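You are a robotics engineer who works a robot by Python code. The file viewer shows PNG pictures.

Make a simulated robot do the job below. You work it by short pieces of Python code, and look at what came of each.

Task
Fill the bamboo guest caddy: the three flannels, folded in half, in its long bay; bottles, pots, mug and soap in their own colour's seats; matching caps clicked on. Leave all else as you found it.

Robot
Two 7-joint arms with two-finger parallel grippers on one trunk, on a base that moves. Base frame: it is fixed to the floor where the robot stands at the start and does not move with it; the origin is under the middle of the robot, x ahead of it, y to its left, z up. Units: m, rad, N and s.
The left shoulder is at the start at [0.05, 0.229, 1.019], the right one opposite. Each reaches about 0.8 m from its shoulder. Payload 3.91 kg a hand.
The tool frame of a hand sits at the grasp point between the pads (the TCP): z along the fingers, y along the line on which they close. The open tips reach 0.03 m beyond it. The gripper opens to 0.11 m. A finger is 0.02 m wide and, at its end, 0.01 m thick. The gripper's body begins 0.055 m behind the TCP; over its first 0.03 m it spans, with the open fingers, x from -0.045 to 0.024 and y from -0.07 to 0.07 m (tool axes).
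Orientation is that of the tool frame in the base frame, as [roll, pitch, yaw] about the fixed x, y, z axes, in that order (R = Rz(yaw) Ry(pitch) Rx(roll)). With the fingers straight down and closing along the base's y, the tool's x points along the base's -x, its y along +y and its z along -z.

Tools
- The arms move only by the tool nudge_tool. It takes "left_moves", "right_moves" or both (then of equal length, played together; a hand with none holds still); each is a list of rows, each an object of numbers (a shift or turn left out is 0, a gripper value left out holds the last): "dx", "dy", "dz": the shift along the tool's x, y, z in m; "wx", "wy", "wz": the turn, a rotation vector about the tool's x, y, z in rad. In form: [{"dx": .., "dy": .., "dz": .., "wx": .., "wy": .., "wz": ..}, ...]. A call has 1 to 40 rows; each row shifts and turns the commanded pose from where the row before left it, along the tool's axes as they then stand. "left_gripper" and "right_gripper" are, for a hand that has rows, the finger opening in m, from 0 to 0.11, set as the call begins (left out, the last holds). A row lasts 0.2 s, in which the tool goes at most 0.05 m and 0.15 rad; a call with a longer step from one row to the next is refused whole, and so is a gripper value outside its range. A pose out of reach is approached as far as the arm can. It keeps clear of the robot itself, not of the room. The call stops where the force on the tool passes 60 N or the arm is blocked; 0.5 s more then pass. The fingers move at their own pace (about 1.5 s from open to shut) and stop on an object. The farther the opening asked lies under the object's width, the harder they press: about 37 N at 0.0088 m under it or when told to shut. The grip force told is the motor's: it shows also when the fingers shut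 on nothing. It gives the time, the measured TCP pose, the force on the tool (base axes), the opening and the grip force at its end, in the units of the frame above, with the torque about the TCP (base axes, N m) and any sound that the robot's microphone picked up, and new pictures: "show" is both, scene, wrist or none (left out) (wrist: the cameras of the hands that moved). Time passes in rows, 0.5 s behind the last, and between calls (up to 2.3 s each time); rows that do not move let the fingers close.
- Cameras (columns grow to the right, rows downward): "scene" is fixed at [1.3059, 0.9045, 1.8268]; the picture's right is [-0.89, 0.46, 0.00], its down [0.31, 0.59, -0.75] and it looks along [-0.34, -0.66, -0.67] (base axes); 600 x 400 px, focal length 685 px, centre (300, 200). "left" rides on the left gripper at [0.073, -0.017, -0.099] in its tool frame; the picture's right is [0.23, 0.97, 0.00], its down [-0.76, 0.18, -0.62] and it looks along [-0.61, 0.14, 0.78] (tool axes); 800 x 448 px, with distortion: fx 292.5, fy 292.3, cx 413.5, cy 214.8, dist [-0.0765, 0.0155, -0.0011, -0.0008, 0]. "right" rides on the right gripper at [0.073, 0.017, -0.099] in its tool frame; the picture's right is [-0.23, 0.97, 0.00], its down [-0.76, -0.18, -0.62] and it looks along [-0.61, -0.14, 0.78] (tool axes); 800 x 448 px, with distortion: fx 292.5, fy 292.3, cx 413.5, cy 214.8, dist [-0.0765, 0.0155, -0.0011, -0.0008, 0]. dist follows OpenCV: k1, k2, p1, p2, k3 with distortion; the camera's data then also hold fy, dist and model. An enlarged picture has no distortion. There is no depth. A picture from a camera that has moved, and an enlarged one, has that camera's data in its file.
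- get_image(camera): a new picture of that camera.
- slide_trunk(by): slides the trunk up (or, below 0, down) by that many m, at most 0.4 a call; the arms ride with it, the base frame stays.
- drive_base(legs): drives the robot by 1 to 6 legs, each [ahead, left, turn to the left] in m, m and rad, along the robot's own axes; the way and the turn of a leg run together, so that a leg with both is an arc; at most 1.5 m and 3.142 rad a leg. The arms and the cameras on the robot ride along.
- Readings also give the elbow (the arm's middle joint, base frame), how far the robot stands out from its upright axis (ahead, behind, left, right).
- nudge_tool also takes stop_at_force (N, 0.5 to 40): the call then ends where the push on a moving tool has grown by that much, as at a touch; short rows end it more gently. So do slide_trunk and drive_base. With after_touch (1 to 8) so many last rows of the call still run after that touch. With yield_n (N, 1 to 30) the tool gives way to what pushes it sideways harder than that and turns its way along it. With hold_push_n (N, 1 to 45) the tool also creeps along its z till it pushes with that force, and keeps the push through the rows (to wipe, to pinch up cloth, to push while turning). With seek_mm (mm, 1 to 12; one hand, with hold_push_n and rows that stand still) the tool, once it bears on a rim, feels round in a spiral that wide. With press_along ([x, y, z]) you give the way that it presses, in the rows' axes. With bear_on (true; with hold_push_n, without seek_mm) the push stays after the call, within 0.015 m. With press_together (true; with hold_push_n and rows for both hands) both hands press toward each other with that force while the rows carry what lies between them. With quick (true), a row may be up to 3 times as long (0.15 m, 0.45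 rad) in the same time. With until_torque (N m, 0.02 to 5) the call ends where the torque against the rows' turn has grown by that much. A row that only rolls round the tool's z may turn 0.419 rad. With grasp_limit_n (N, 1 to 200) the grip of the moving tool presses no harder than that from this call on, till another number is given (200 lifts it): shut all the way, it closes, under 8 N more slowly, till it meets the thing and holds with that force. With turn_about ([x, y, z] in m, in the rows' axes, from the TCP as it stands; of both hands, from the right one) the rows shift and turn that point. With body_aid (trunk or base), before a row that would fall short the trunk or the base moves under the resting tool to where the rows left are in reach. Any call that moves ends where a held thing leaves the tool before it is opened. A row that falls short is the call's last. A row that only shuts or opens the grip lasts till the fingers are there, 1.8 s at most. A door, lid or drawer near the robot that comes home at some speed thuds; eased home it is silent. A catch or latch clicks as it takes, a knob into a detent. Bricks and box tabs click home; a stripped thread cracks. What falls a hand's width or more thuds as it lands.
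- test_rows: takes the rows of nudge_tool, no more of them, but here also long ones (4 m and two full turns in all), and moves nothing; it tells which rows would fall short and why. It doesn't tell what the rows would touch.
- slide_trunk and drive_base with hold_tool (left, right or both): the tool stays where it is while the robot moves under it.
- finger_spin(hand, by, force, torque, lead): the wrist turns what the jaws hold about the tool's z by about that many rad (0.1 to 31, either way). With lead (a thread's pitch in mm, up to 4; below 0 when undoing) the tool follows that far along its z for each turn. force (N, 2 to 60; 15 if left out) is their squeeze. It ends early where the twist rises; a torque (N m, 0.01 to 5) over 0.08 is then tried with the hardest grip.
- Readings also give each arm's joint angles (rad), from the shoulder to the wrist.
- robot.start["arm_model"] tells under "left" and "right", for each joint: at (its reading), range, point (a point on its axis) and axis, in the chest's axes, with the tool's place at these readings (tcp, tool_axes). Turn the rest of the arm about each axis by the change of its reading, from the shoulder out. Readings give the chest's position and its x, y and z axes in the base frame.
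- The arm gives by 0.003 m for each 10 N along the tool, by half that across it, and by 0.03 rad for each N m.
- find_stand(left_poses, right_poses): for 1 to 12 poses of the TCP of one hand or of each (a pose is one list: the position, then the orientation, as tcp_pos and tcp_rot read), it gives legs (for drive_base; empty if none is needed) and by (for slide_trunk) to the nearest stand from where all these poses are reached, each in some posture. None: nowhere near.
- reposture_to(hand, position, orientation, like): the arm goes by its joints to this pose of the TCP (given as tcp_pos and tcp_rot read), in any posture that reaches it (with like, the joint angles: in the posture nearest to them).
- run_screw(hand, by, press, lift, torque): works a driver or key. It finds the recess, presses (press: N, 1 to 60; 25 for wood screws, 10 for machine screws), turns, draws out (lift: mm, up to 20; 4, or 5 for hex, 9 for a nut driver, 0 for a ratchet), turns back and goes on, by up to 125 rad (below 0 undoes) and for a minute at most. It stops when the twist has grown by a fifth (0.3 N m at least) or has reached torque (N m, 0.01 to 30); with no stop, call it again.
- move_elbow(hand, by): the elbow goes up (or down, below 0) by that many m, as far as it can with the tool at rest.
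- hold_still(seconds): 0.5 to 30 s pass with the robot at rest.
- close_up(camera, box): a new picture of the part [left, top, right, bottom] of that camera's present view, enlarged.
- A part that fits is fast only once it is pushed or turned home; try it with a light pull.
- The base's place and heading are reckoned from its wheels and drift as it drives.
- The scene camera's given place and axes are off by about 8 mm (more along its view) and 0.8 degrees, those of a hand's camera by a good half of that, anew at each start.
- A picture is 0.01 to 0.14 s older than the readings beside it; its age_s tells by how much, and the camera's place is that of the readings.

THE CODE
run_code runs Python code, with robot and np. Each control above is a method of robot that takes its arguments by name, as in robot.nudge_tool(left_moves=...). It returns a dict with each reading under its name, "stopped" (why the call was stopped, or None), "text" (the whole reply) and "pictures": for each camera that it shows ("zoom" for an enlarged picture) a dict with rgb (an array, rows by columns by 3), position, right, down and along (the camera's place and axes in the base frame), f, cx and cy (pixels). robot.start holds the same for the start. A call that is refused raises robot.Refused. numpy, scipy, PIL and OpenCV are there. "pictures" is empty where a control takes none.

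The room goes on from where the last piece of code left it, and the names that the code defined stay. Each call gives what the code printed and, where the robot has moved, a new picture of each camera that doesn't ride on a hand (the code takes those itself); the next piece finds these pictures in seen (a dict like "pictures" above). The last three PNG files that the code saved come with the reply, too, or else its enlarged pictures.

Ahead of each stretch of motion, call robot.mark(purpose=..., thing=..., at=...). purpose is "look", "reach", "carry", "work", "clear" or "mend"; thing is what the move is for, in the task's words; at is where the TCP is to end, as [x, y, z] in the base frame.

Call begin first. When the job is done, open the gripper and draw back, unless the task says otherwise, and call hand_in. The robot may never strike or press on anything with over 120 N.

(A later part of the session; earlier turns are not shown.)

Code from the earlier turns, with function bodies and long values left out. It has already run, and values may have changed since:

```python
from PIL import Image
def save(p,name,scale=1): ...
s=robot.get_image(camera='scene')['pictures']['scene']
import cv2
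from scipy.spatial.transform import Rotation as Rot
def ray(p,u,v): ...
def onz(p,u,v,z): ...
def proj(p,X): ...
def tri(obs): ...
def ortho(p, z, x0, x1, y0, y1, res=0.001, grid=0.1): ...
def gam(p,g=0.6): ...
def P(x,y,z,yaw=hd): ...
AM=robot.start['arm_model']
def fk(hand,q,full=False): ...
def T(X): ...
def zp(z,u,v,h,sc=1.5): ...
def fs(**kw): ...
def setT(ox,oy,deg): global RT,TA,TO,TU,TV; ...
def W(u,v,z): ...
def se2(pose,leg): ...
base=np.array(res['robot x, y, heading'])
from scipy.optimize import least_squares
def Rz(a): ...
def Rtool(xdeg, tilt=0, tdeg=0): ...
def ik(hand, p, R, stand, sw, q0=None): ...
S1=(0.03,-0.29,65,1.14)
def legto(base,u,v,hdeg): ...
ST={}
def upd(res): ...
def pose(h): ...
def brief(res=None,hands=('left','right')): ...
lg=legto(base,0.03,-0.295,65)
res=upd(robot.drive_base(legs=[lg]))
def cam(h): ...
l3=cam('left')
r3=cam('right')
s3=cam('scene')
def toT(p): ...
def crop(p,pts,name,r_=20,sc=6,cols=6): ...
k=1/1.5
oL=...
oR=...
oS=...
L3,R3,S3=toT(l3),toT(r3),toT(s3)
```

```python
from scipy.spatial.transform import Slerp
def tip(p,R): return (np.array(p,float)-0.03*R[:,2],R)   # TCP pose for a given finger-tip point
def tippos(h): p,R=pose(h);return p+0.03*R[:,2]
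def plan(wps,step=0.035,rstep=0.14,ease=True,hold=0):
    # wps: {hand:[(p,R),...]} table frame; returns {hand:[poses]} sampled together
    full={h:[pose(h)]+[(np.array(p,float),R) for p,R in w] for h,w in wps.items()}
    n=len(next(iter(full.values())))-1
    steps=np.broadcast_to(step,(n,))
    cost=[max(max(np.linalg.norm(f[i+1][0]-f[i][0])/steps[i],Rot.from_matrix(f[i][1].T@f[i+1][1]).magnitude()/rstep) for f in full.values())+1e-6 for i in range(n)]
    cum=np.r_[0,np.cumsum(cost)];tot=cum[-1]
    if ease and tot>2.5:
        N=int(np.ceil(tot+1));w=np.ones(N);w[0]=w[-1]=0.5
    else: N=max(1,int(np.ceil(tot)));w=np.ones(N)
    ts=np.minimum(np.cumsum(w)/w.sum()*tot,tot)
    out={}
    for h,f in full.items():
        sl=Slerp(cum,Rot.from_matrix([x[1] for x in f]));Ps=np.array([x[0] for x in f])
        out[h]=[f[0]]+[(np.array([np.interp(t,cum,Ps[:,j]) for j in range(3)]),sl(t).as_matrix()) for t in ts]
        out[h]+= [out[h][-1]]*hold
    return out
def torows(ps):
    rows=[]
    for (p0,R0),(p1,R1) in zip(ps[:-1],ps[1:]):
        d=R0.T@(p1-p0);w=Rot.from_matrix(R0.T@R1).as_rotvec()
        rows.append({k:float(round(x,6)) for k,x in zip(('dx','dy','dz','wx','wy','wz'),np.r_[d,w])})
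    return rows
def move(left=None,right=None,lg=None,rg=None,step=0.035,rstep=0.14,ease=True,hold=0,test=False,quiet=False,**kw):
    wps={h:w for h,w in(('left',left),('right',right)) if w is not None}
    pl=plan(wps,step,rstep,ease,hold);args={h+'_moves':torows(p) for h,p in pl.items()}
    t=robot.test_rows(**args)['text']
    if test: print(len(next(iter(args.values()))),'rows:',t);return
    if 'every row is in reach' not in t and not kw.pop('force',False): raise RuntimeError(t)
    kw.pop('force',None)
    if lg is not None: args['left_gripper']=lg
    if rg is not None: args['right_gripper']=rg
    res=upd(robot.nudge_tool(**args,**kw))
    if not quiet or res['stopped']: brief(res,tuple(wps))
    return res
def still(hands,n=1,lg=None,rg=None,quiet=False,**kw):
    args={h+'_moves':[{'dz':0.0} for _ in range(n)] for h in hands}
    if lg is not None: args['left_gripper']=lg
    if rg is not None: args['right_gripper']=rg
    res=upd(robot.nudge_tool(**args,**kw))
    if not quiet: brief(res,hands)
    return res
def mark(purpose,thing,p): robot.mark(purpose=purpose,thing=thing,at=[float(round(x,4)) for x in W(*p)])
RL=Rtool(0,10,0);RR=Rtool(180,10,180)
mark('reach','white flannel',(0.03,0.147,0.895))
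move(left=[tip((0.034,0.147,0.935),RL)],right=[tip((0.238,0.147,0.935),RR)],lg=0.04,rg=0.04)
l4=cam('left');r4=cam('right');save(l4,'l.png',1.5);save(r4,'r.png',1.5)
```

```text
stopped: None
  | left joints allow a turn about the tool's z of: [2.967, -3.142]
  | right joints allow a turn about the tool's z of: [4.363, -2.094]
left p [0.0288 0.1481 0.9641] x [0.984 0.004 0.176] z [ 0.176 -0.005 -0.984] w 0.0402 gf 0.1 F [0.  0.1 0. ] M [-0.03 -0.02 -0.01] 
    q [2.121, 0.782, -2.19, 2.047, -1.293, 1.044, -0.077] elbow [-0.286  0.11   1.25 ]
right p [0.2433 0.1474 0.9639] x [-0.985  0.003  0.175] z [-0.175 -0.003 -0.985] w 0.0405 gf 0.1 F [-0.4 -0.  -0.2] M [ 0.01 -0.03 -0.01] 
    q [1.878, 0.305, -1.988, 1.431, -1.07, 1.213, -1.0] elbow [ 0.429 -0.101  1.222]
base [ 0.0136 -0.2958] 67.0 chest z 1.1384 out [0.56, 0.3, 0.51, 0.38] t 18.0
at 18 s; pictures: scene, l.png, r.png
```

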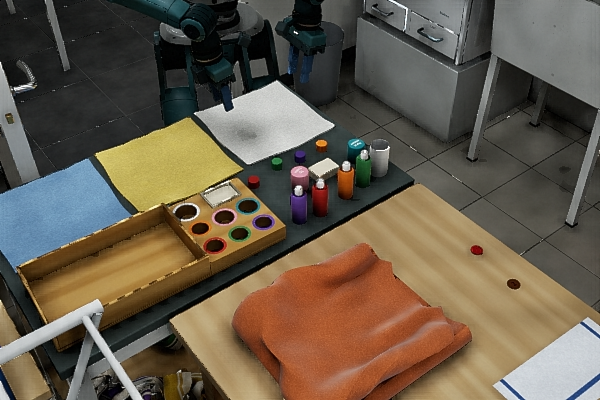

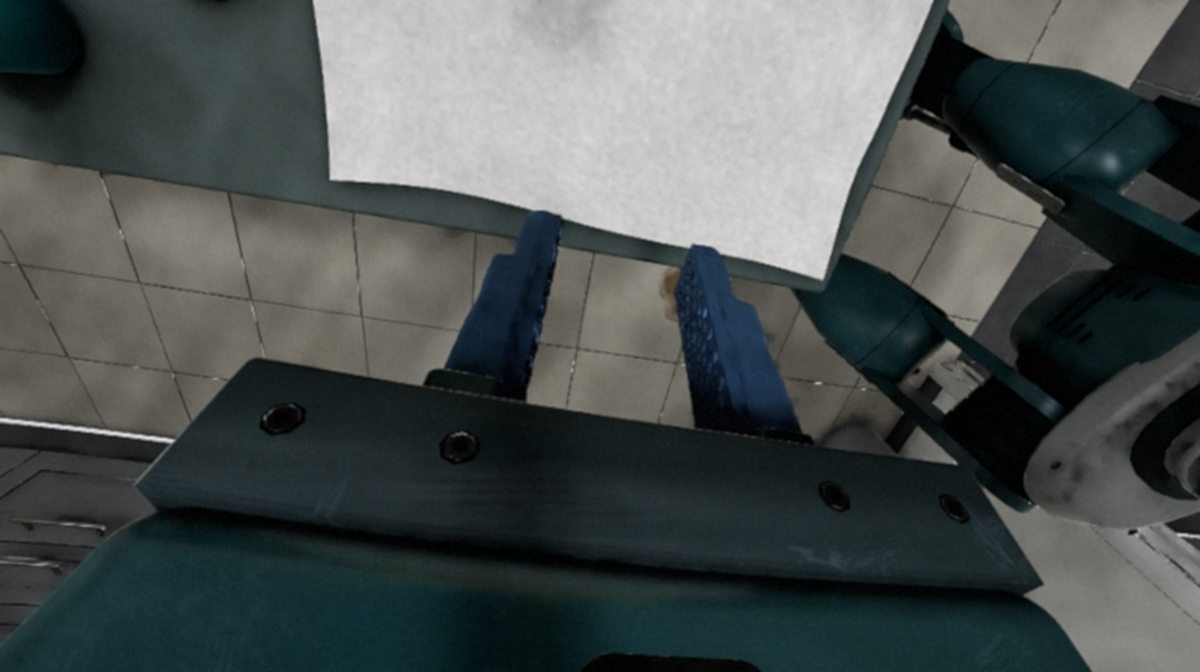

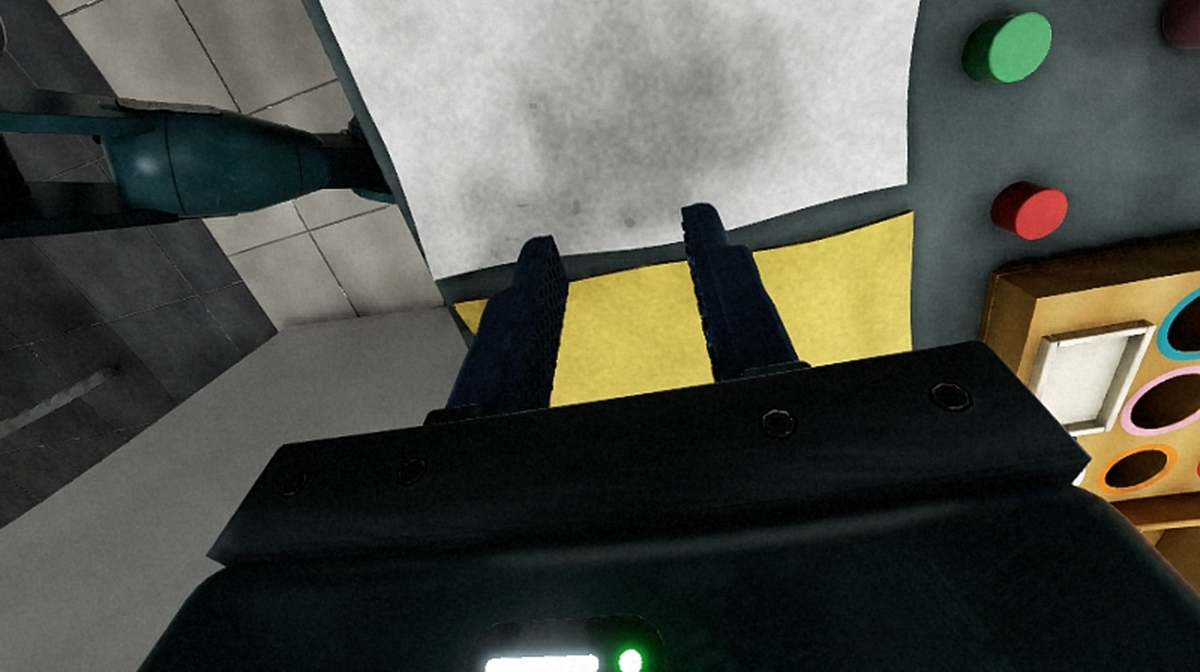

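```python
oL4={n:(u*k-0.17,v*k-0.17) for n,(u,v) in dict(W4=(330,180),W1=(823,280)).items()}
oR4={n:(u*k-0.17,v*k-0.17) for n,(u,v) in dict(W2=(435,280),W3=(907,184),Y1=(453,305),Y4=(913,211),cr=(1040,214),cg=(1020,47)).items()}
crop(l4,oL4,'c1.png',16,6);crop(r4,oR4,'c2.png',24,4)
L4,R4=toT(l4),toT(r4)
oL.update(W2=(219,10.5),W3=(296.5,179.7),Y1=(210,17.5),cr=(296.3,211.8),cg=(331,196.5),cp=(363.5,196.8),co=(398.6,190.3),pink=(343.8,243.2),teal=(427.8,231.2),mug=(440,266.5))
oR.update(W2=(450.3,52),Y1=(441.3,63),cr=(532.2,225.5),co=(647.8,162.3),teal=(691.3,194),mug=(716,227.5))
oS.update(W2=(194.5,113),Y1=(189.5,117),cr=(253.2,179.5),cg=(276.3,160.8),cp=(299.6,153.8),co=(321,142.8),pink=(299.2,171.2),teal=(355.5,143.3))
def corr(p,x,hand=None):
    # x: rotation (camera axes) and shift (camera axes)
    C=np.stack([p['right'],p['down'],p['along']],1);C2=C@Rot.from_rotvec(x[:3]).as_matrix()
    q=dict(p);q['position']=p['position']+C@x[3:6];q['right'],q['down'],q['along']=C2.T;return q
def BA(views,prior={},fixz={},verbose=True,armsig=(0.002,0.0015)):
    # views: list of (camname,pic(table frame),obs,sigma px)
    cams=sorted({v[0] for v in views});names=sorted({n for v in views for n in v[2] if sum(n in w[2] for w in views)>=2 or n in fixz})
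    X0=[]
    for n in names:
        ob=[(v[1],*v[2][n]) for v in views if n in v[2]]
        X0.append(tri(ob)[0] if len(ob)>1 else onz(*ob[0],0.865))
    groups=sorted({g for g in fixz.values()})
    nc,nv=len(cams),len(views)
    x0=np.r_[np.zeros(6*nc+6*nv),np.ravel(X0),[np.mean([X0[names.index(n)][2] for n in fixz if fixz[n]==g and n in names]) for g in groups]]
    def unpack(x): return x[:6*nc].reshape(-1,6),x[6*nc:6*nc+6*nv].reshape(-1,6),x[6*nc+6*nv:6*nc+6*nv+3*len(names)].reshape(-1,3),x[6*nc+6*nv+3*len(names):]
    def f(x):
        c,e,X,gz=unpack(x);r_=[]
        for i,(cn,p,ob,sg) in enumerate(views):
            q=corr(p,c[cams.index(cn)]+e[i]);ns=[n for n in ob if n in names]
            r_.append(((np.atleast_2d(proj(q,X[[names.index(n) for n in ns]]))-np.array([ob[n] for n in ns]))/sg).ravel())
            r_.append(e[i]/(np.r_[[armsig[0]]*3,[armsig[1]]*3] if not cn.startswith('scene') else 1e-5))
        for i,cn in enumerate(cams):
            m,sg=prior.get(cn,(np.zeros(6),np.r_[[0.02]*3,[0.03]*3] if cn.startswith('scene') else np.r_[[0.006]*3,[0.003]*3]));r_.append((c[i]-m)/sg)
        r_.append(np.array([(X[names.index(n),2]-gz[groups.index(g)])/0.0007 for n,g in fixz.items() if n in names]))
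        return np.concatenate(r_)
    o=least_squares(f,x0,loss='soft_l1',f_scale=2,x_scale=0.003);c,e,X,gz=unpack(o.x)
    if verbose:
        print('cost',o.cost,'n',len(o.fun));print({cn:c[i].round(4) for i,cn in enumerate(cams)},dict(zip(groups,gz.round(4))))
    return dict(zip(cams,c)),dict(zip(names,X)),e
fz={n:'fl' for n in('W1','W2','W3','W4','Y1','Y2','Y3','Y4','B1','B4')};fz.update({n:'cap' for n in('cr','cg','cp','co')});fz.update(pink='pot',teal='pot')
views=[('left',L3,oL,0.6),('right',R3,oR,0.6),('left',L4,oL4,0.8),('right',R4,oR4,0.8),('scene',S3,oS,0.5)]
CAL,PT,e=BA(views,fixz=fz)
for n,x in PT.items(): print(n,x)
print(e.round(4))
```

```text
cost 22.987887727133717 n 164
{'left': array([ 0.004 , -0.0019, -0.0021,  0.0024,  0.003 ,  0.0051]), 'right': array([-0.0067, -0.0039, -0.0023, -0.0013,  0.0055, -0.    ]), 'scene': array([-0.0037, -0.018 ,  0.0068,  0.0571,  0.002 , -0.002 ])} {'cap': np.float64(0.8696), 'fl': np.float64(0.8595), 'pot': np.float64(0.8973)}
B1 [0.5446 0.0401 0.859 ]
B4 [0.5425 0.2917 0.8595]
W1 [0.0167 0.0269 0.8596]
W2 [0.2634 0.0287 0.8593]
W3 [0.2639 0.2794 0.8603]
W4 [0.0157 0.2784 0.8599]
Y1 [0.2796 0.033  0.8591]
Y2 [0.5279 0.0361 0.8596]
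Y3 [0.5285 0.2884 0.8595]
Y4 [0.2791 0.284  0.8589]
cg [0.2126 0.3181 0.8697]
co [0.0935 0.3248 0.8697]
cp [0.1565 0.3282 0.8696]
cr [0.2887 0.3408 0.8694]
mug [0.0412 0.4651 0.9263]
pink [0.2123 0.4057 0.8974]
teal [0.0547 0.4009 0.8972]
[[ 0.0007 -0.0001 -0.0006  0.0006  0.0001  0.0007]
 [-0.0001 -0.0002 -0.0009 -0.0003 -0.0006  0.0004]
 [-0.0003 -0.0001  0.0004 -0.0001  0.0006  0.0003]
 [-0.0006 -0.0002  0.0006 -0.      0.0019 -0.0004]
 [-0.     -0.      0.      0.      0.     -0.    ]]
at 18 s; pictures: c1.png, c2.png
```

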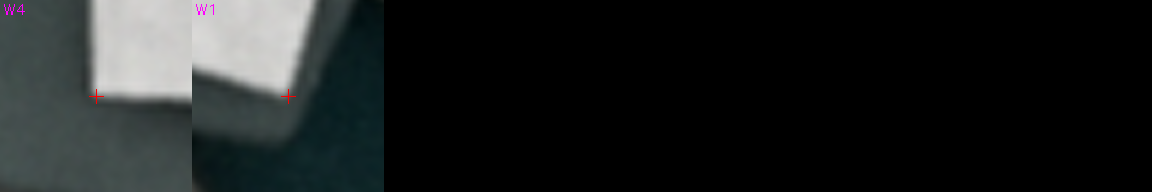

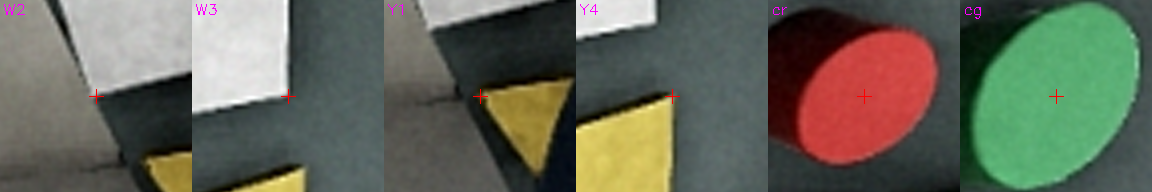

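```python
def C(h,p=None):
    p=cam(h) if p is None else p
    return corr(toT(p),CAL[h])
SC=corr(S3,CAL['scene'])
def szoom(box):
    z=robot.close_up(camera='scene',box=[int(b) for b in box])['pictures']['zoom'];q=dict(z)
    for k_ in('position','right','down','along'): q[k_]=SC[k_]
    return q
a=ortho(C('left',l4),0.859,-0.05,0.35,-0.02,0.35,0.0007,0.05);b=ortho(C('right',r4),0.859,-0.05,0.35,-0.02,0.35,0.0007,0.05)
Image.fromarray(np.hstack([a,b])).save('o.png')
Image.fromarray(ortho(corr(toT(s),CAL['scene']),0.859,-0.05,0.85,-0.02,0.58,0.0008,0.05)).save('o2.png')
```

```text
at 18 s; pictures: o.png, o2.png
```

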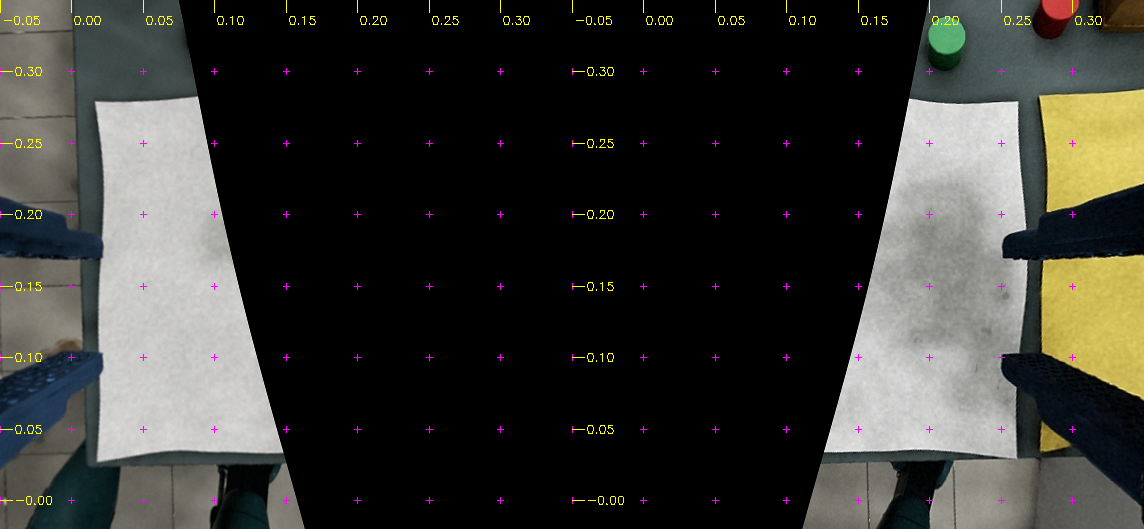

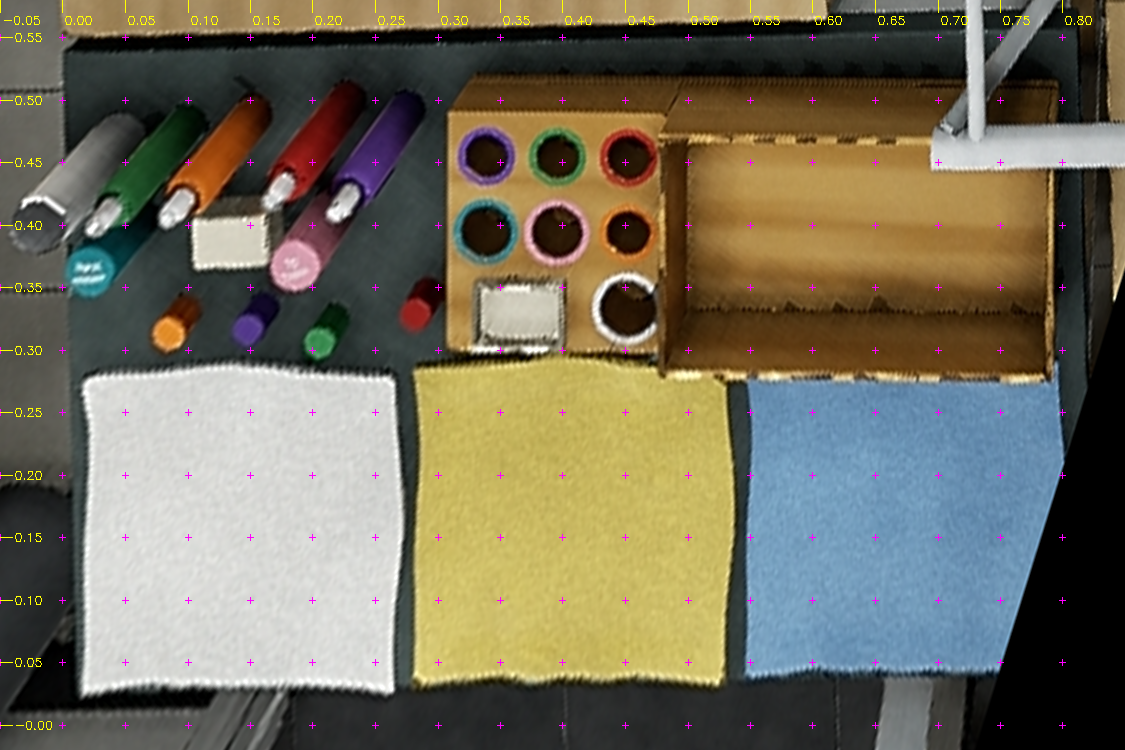

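```python
mark('reach','white flannel',(0.035,0.155,0.888))
move(left=[tip((0.040,0.1545,0.868),RL)],right=[tip((0.244,0.1555,0.868),RR)],step=0.025,quiet=True)
still(('left','right'),5,hold_push_n=6,bear_on=True)
print(tippos('left'),tippos('right'))
l5=cam('left');r5=cam('right');save(l5,'l.png',1.5);save(r5,'r.png',1.5)
```

```text
stopped: None
  | left joints allow a turn about the tool's z of: [2.967, -2.967]
  | right joints allow a turn about the tool's z of: [4.363, -1.92]
left p [0.0365 0.154  0.8884] x [0.986 0.002 0.168] z [ 0.168  0.002 -0.986] w 0.0402 gf 0.1 F [-0.1 -0.2  2.7] M [-0.01  0.    0.  ] 
    q [1.908, 0.735, -2.201, 1.99, -1.492, 0.941, -0.009] elbow [-0.265  0.131  1.207]
right p [0.2469 0.1557 0.8845] x [-0.985  0.     0.175] z [-0.175 -0.002 -0.985] w 0.0405 gf 0.1 F [-0.2 -0.3 -0.4] M [ 0.04 -0.03 -0.01] 
    q [1.73, 0.267, -2.042, 1.36, -1.152, 1.1, -1.033] elbow [ 0.423 -0.086  1.178]
base [ 0.0135 -0.2958] 67.0 chest z 1.1388 out [0.57, 0.3, 0.5, 0.37] t 20.6
[0.0416 0.1541 0.8588] [0.2417 0.1557 0.855 ]
at 21 s; pictures: scene, l.png, r.png
```

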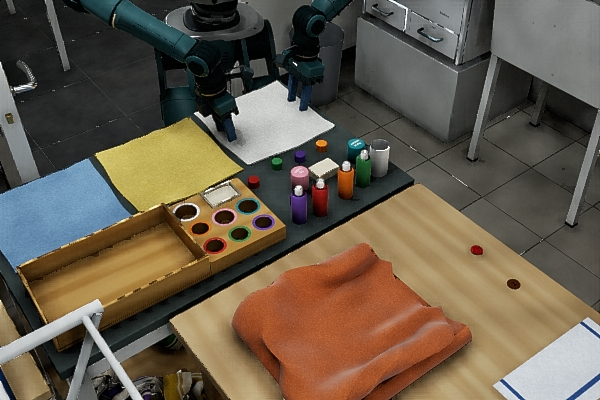

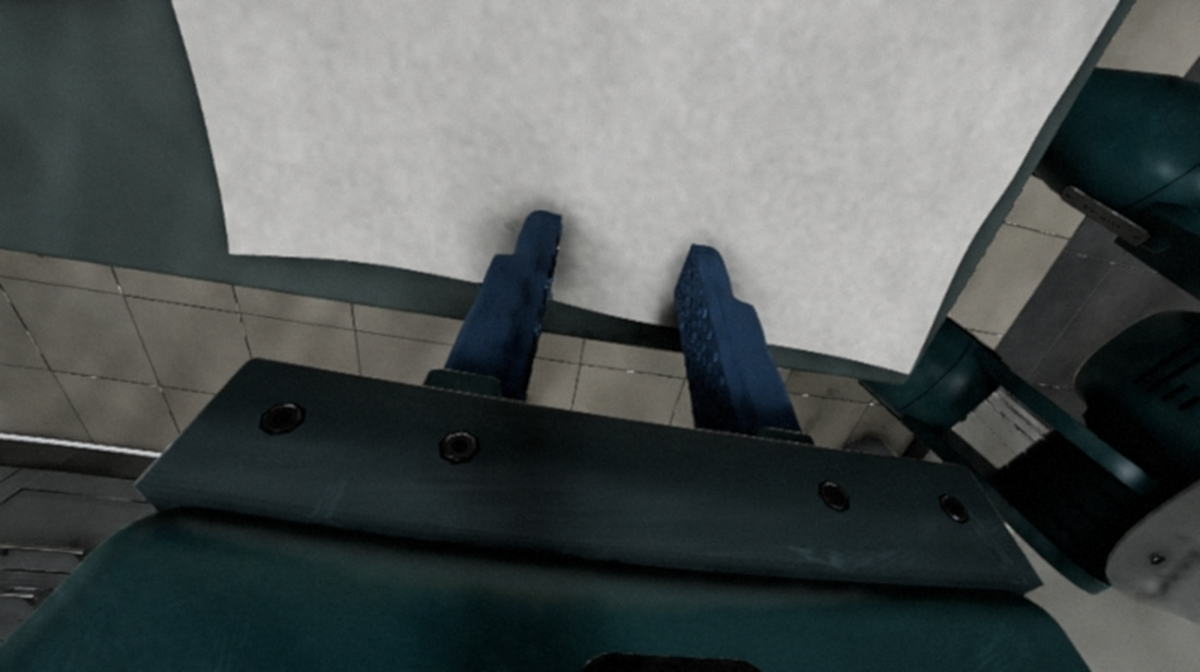

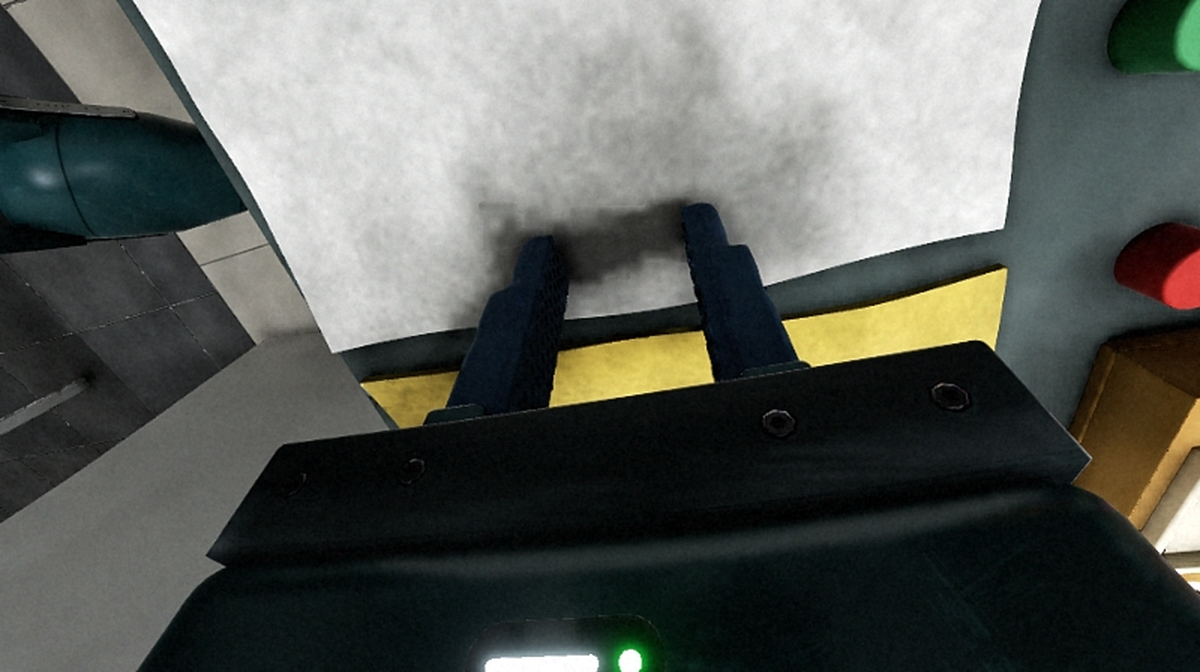

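```python
still(('left','right'),5,hold_push_n=6,bear_on=True)
print(tippos('left'),tippos('right'))
if min(ST['left_contact_force'][2],ST['right_contact_force'][2])>2.5:
    mark('work','white flannel',(0.035,0.155,0.886))
    still(('left','right'),2,lg=0.0,rg=0.0,hold_push_n=6)
    print(tippos('left'),tippos('right'))
l5=cam('left');r5=cam('right');save(l5,'l.png',1.5);save(r5,'r.png',1.5)
```

```text
stopped: None
  | left joints allow a turn about the tool's z of: [2.967, -2.967]
  | right joints allow a turn about the tool's z of: [4.363, -1.92]
left p [0.0365 0.1538 0.8878] x [ 0.985 -0.004  0.17 ] z [ 0.17   0.006 -0.985] w 0.0402 gf 0.1 F [-0.8 -0.4  7.2] M [-0.03  0.07  0.05] 
    q [1.904, 0.733, -2.201, 1.99, -1.501, 0.939, -0.009] elbow [-0.265  0.131  1.207]
right p [0.246  0.1559 0.8821] x [-0.985  0.     0.173] z [-0.173  0.002 -0.985] w 0.0405 gf 0.4 F [ 0.4 -1.   6. ] M [ 0.01 -0.09  0.  ] 
    q [1.723, 0.264, -2.042, 1.356, -1.157, 1.093, -1.031] elbow [ 0.423 -0.085  1.176]
base [ 0.0135 -0.2958] 67.0 chest z 1.1389 out [0.57, 0.3, 0.5, 0.37] t 21.8
[0.0416 0.154  0.8582] [0.2408 0.1559 0.8526]
stopped: None
  | left joints allow a turn about the tool's z of: [2.967, -2.967]
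  | right joints allow a turn about the tool's z of: [4.363, -1.92]
left p [0.0373 0.1543 0.8882] x [ 0.985 -0.005  0.173] z [ 0.173  0.012 -0.985] w 0.0041 gf 36.9 F [0.5 1.3 3.4] M [ 0.04 -0.03 -0.03] 
    q [1.904, 0.735, -2.199, 1.993, -1.508, 0.937, -0.005] elbow [-0.265  0.131  1.207]
right p [0.2447 0.1557 0.8821] x [-0.985 -0.004  0.173] z [-0.173  0.003 -0.985] w 0.0043 gf 37.4 F [ 0.4 -1.7  7.6] M [ 0.01 -0.07 -0.02] 
    q [1.723, 0.264, -2.04, 1.361, -1.162, 1.091, -1.03] elbow [ 0.423 -0.085  1.176]
base [ 0.0136 -0.2958] 67.0 chest z 1.1388 out [0.57, 0.3, 0.5, 0.37] t 24.1
[0.0425 0.1547 0.8587] [0.2395 0.1558 0.8526]
at 24 s; pictures: scene, l.png, r.png
```

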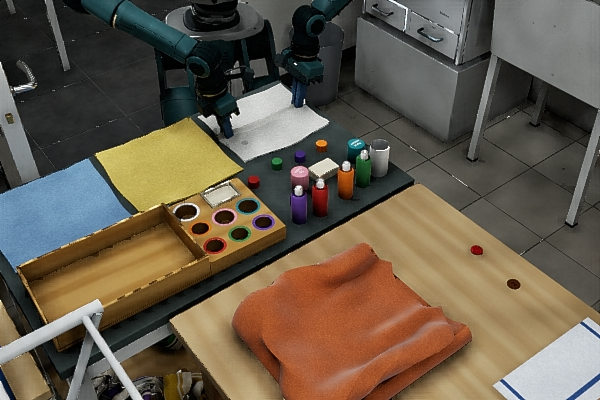

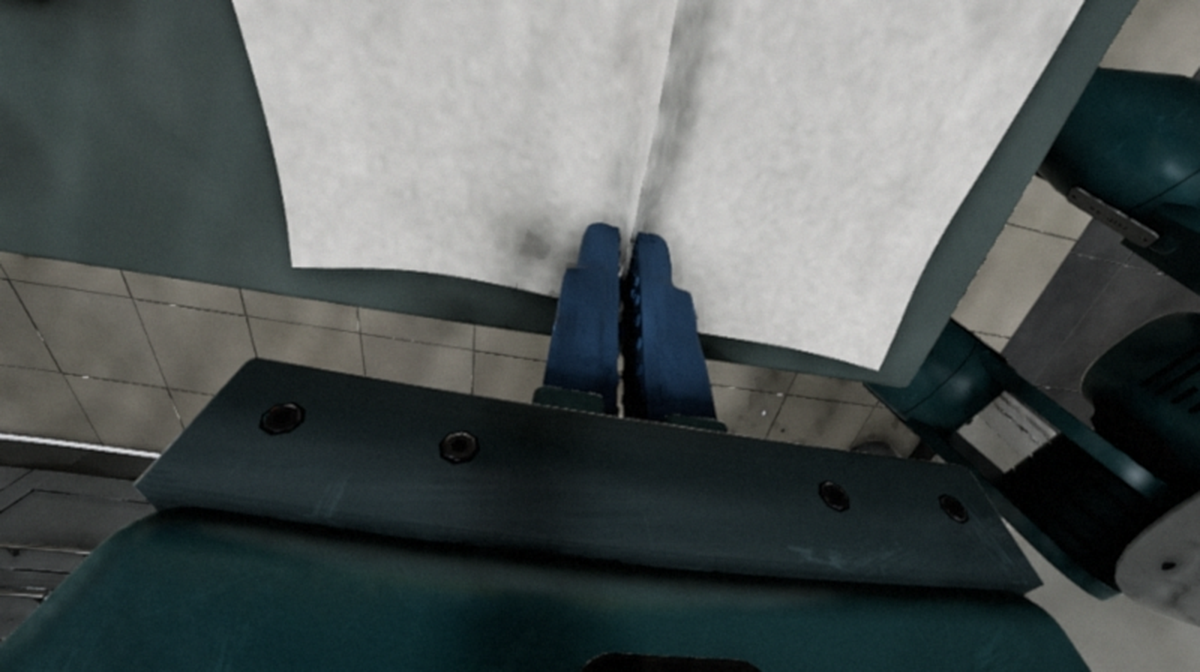

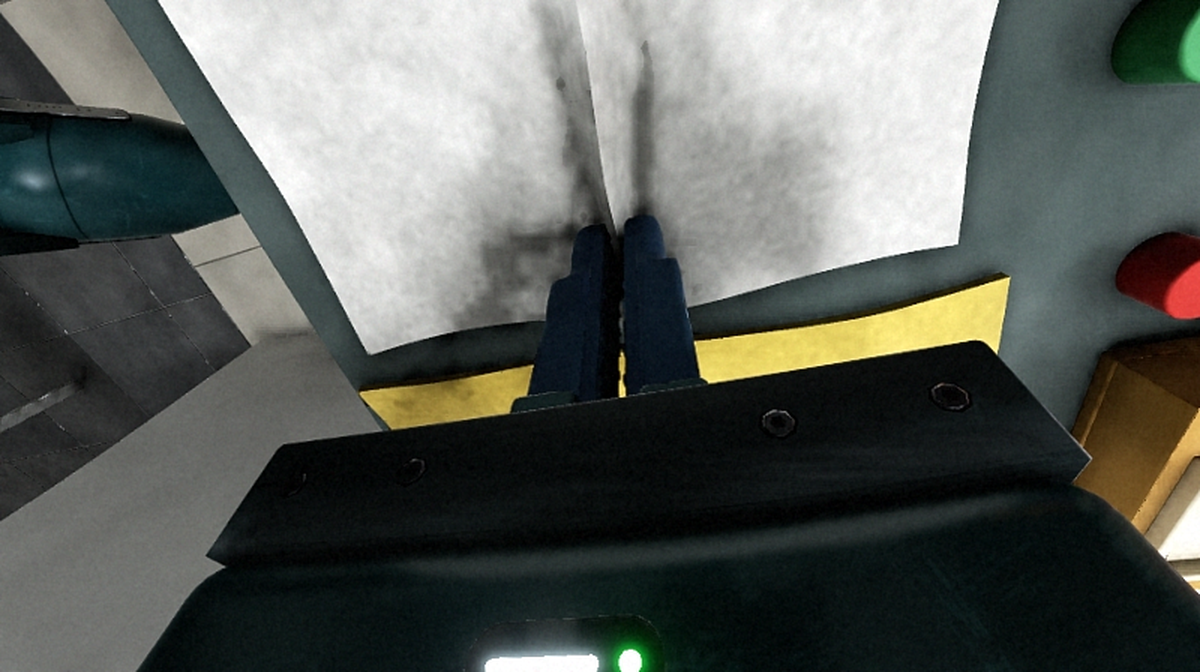

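```python
ZL,ZR=0.8587,0.8530   # told tip heights at which each hand bears on one layer
def both(uc,v,h,half=0.100,dv=0.0):
    return tip((uc-half,v-dv,ZL+h),RL),tip((uc+half,v+dv,ZR+h),RR)
def move2(wl,**kw):
    return move(left=[w[0] for w in wl],right=[w[1] for w in wl],**kw)
mark('work','white flannel',(0.036,0.10,1.02))
move2([both(0.141,0.155,0.05,0.099),both(0.141,0.10,0.135,0.100)],step=0.025)
l6=cam('left');r6=cam('right');save(l6,'l.png',1.2);save(r6,'r.png',1.2)
z=szoom([170,10,380,150]);save(z,'z1.png',2)
```

```text
stopped: None
  | left joints allow a turn about the tool's z of: [3.142, -3.142]
  | right joints allow a turn about the tool's z of: [4.363, -2.094]
left p [0.0354 0.1006 1.0208] x [ 0.985 -0.006  0.173] z [ 0.173 -0.01  -0.985] w 0.0041 gf 37.3 F [ 2.  -0.2 -0.1] M [ 0.   -0.05 -0.03] 
    q [2.185, 0.799, -2.019, 2.159, -1.211, 1.187, 0.052] elbow [-0.293  0.1    1.264]
right p [0.2467 0.0997 1.0141] x [-0.985  0.     0.175] z [-0.175  0.    -0.985] w 0.0043 gf 36.7 F [-2.2  0.  -0.6] M [ 0.03  0.01 -0.02] 
    q [2.004, 0.438, -1.946, 1.651, -1.047, 1.262, -0.909] elbow [ 0.456 -0.138  1.253]
base [ 0.0135 -0.2958] 67.0 chest z 1.1385 out [0.52, 0.3, 0.51, 0.42] t 26.1
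at 27 s; pictures: scene, l.png, r.png, z1.png
```

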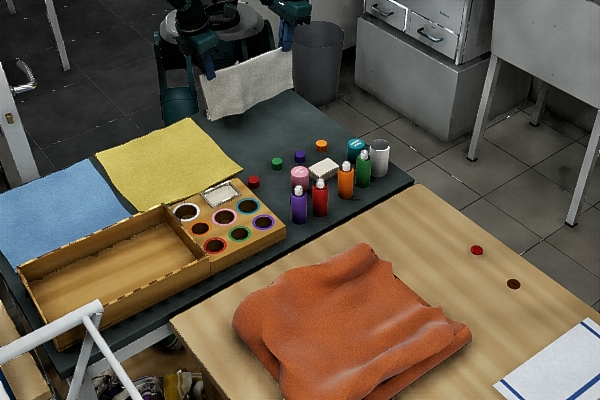

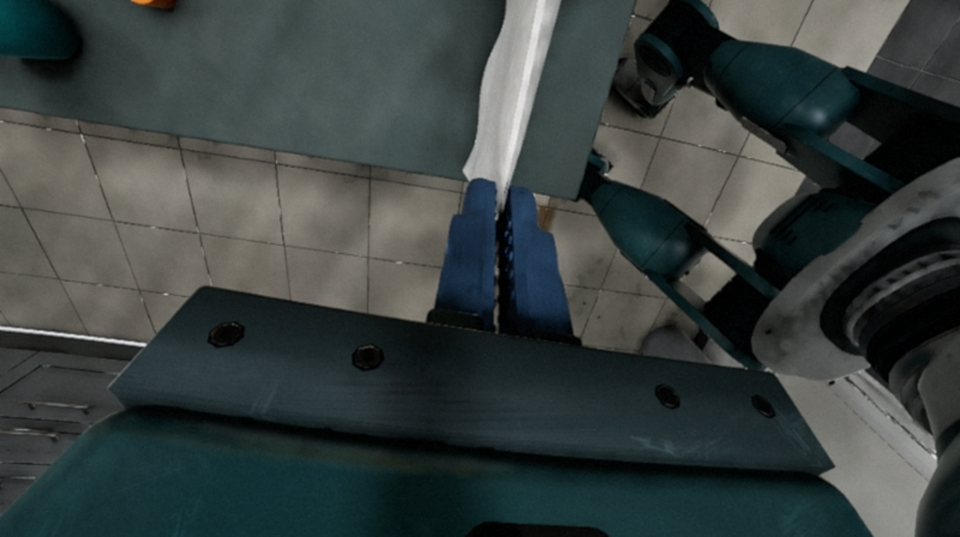

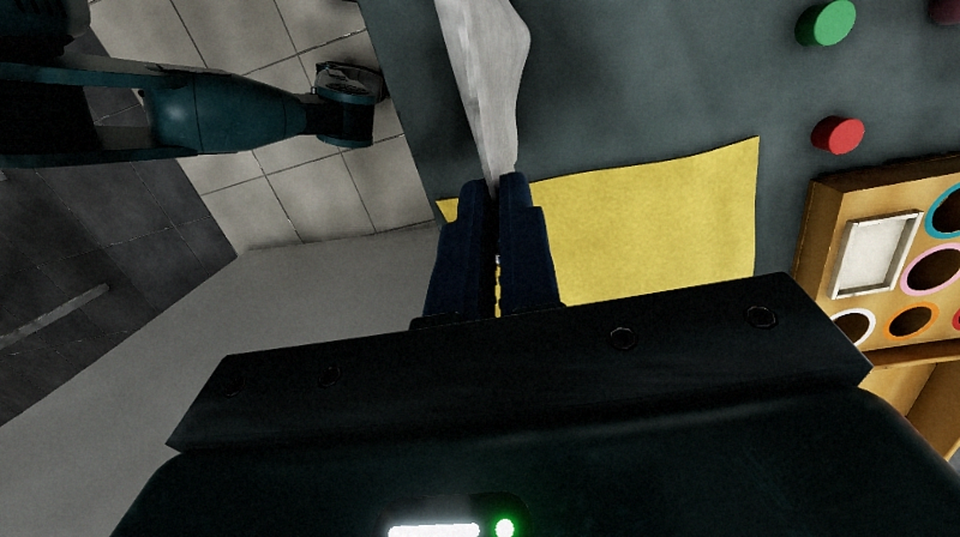

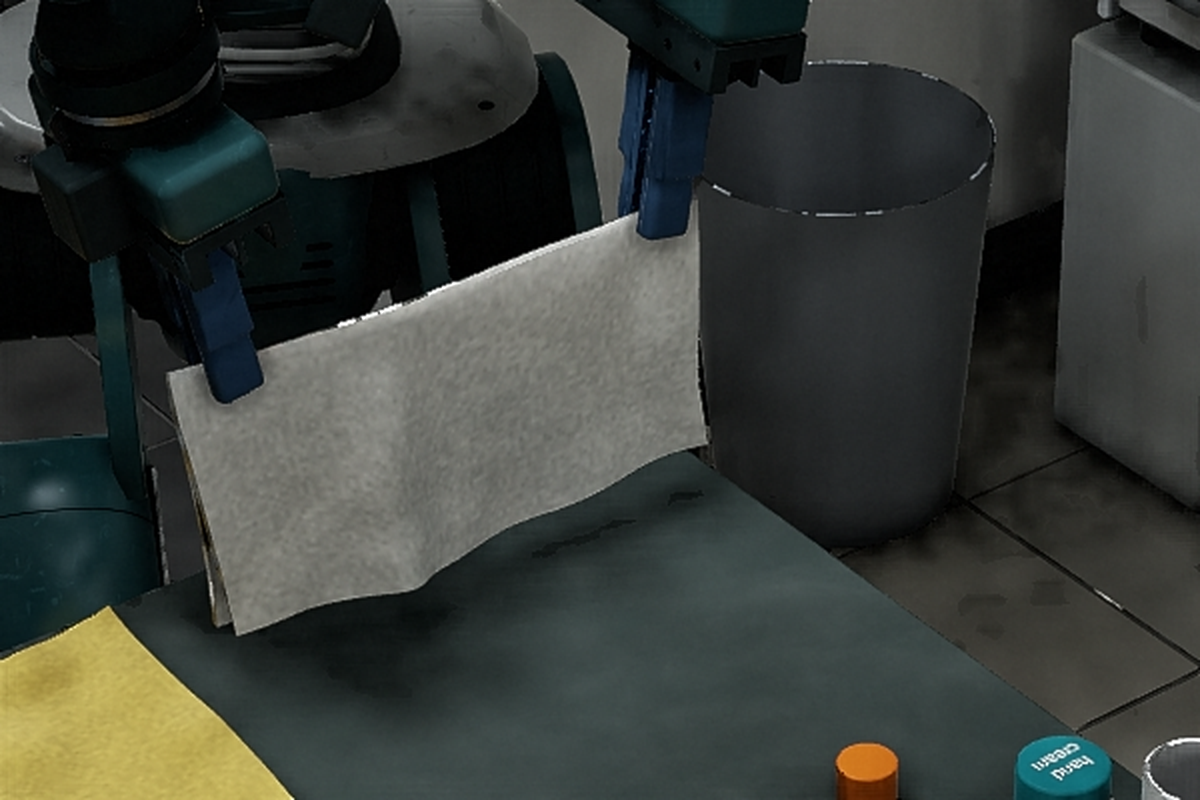

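```python
mark('work','white flannel',(0.036,0.24,0.897))
hf=0.0992
path=[both(0.141,0.108,0.108,hf),both(0.141,0.14,0.088,hf),both(0.141,0.185,0.053,hf),both(0.141,0.222,0.022,hf),both(0.141,0.24,0.008,hf)]
move2(path,step=0.018)
l6=cam('left');r6=cam('right');save(l6,'l.png',1.2);save(r6,'r.png',1.2)
z=szoom([170,40,380,180]);save(z,'z1.png',2)
```

```text
stopped: None
  | left joints allow a turn about the tool's z of: [2.618, -3.491]
  | right joints allow a turn about the tool's z of: [4.363, -1.745]
left p [0.0356 0.2398 0.8979] x [0.985 0.01  0.175] z [ 0.175  0.    -0.985] w 0.0043 gf 36.7 F [ 1.8 -1.5  1.5] M [-0.12 -0.04 -0.06] 
    q [1.852, 0.71, -2.142, 1.665, -1.318, 1.009, -0.333] elbow [-0.256  0.135  1.197]
right p [0.2455 0.2392 0.8908] x [-0.985 -0.002  0.174] z [-0.174 -0.004 -0.985] w 0.0043 gf 37.3 F [-2.3 -1.7  1.8] M [-0.08 -0.03 -0.02] 
    q [1.6, 0.0, -1.948, 0.752, -1.096, 1.292, -1.307] elbow [ 0.35  -0.045  1.141]
base [ 0.0135 -0.2958] 67.0 chest z 1.1393 out [0.65, 0.3, 0.49, 0.3] t 29.5
at 29 s; pictures: scene, l.png, r.png, z1.png
```

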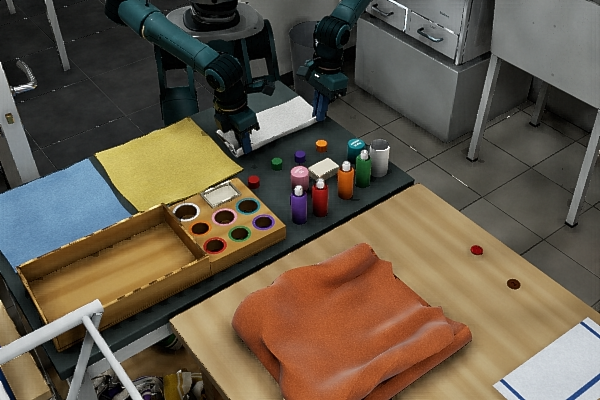

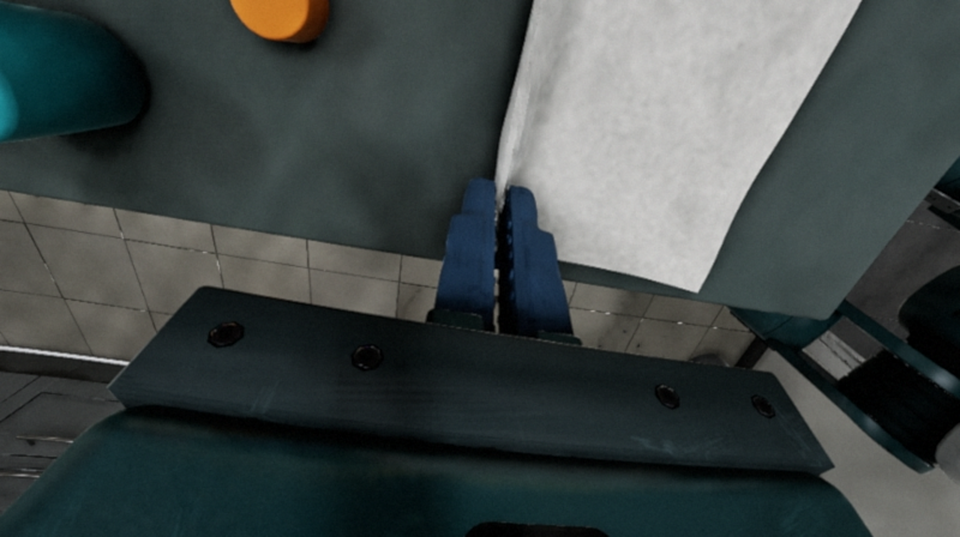

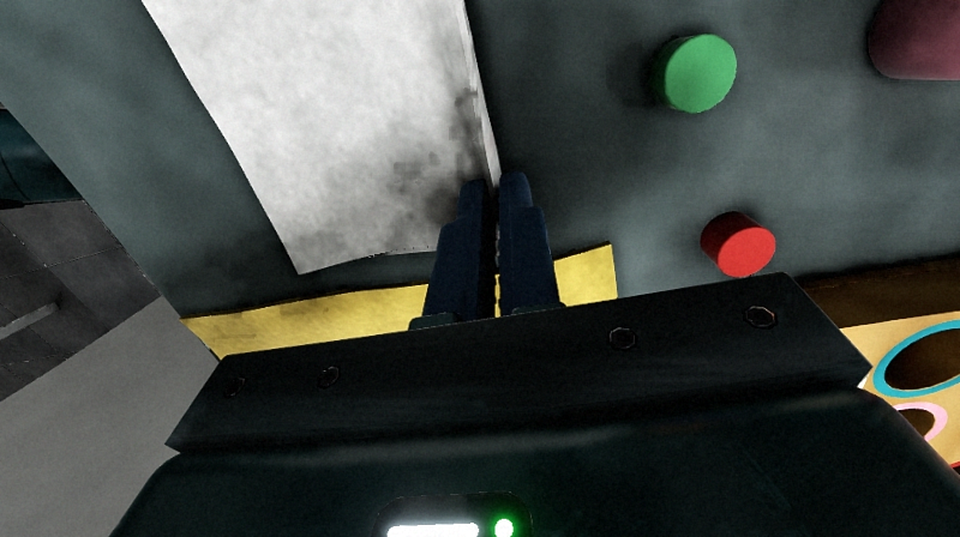

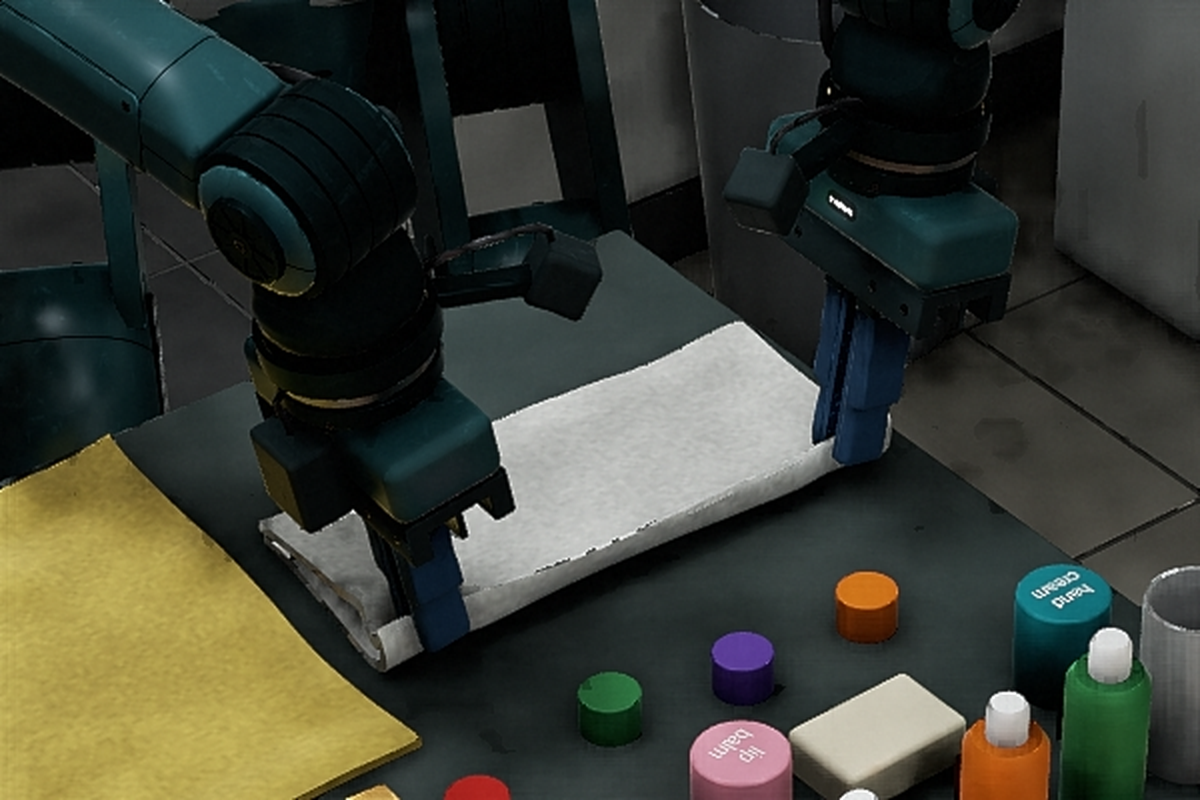

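```python
mark('clear','white flannel',(0.036,0.245,0.93))
move2([both(0.141,0.242,0.014,hf),both(0.141,0.245,0.016,hf)],lg=0.028,rg=0.028,step=0.002,ease=False,quiet=True)
RE=Rtool(90)
mark('reach','white flannel',(0.25,0.19,0.99))
move(left=[tip((0.040,0.247,ZL+0.06),RL),tip((-0.04,0.18,1.02),RL)],right=[tip((0.242,0.247,ZR+0.06),RR),tip((0.25,0.18,0.96),RE)],rg=0.05)
l7=C('left');r7=C('right');save(l7,'l.png',1.2);save(r7,'r.png',1.2)
z=szoom([170,40,380,180]);save(z,'z1.png',2)
```

```text
stopped: None
  | left joints allow a turn about the tool's z of: [2.618, -3.491]
  | right joints allow a turn about the tool's z of: [2.618, -3.491]
left p [-0.0451  0.1802  1.0492] x [0.985 0.    0.175] z [ 0.175 -0.002 -0.985] w 0.0281 gf 0.0 F [ 0.4 -0.1  0.1] M [-0.01  0.05 -0.02] 
    q [2.236, 1.045, -2.051, 1.991, -1.182, 1.377, -0.312] elbow [-0.359  0.072  1.237]
right p [0.2511 0.1795 0.9897] x [-0.007  1.     0.005] z [-0.004  0.005 -1.   ] w 0.0505 gf 0.2 F [ 0.1 -0.2  0.1] M [0.02 0.01 0.  ] 
    q [2.023, 0.108, -2.183, 1.251, -0.935, 1.241, 0.485] elbow [ 0.373 -0.083  1.264]
base [ 0.0135 -0.2958] 67.0 chest z 1.1395 out [0.62, 0.3, 0.56, 0.32] t 34.3
at 34 s; pictures: scene, l.png, r.png, z1.png
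```

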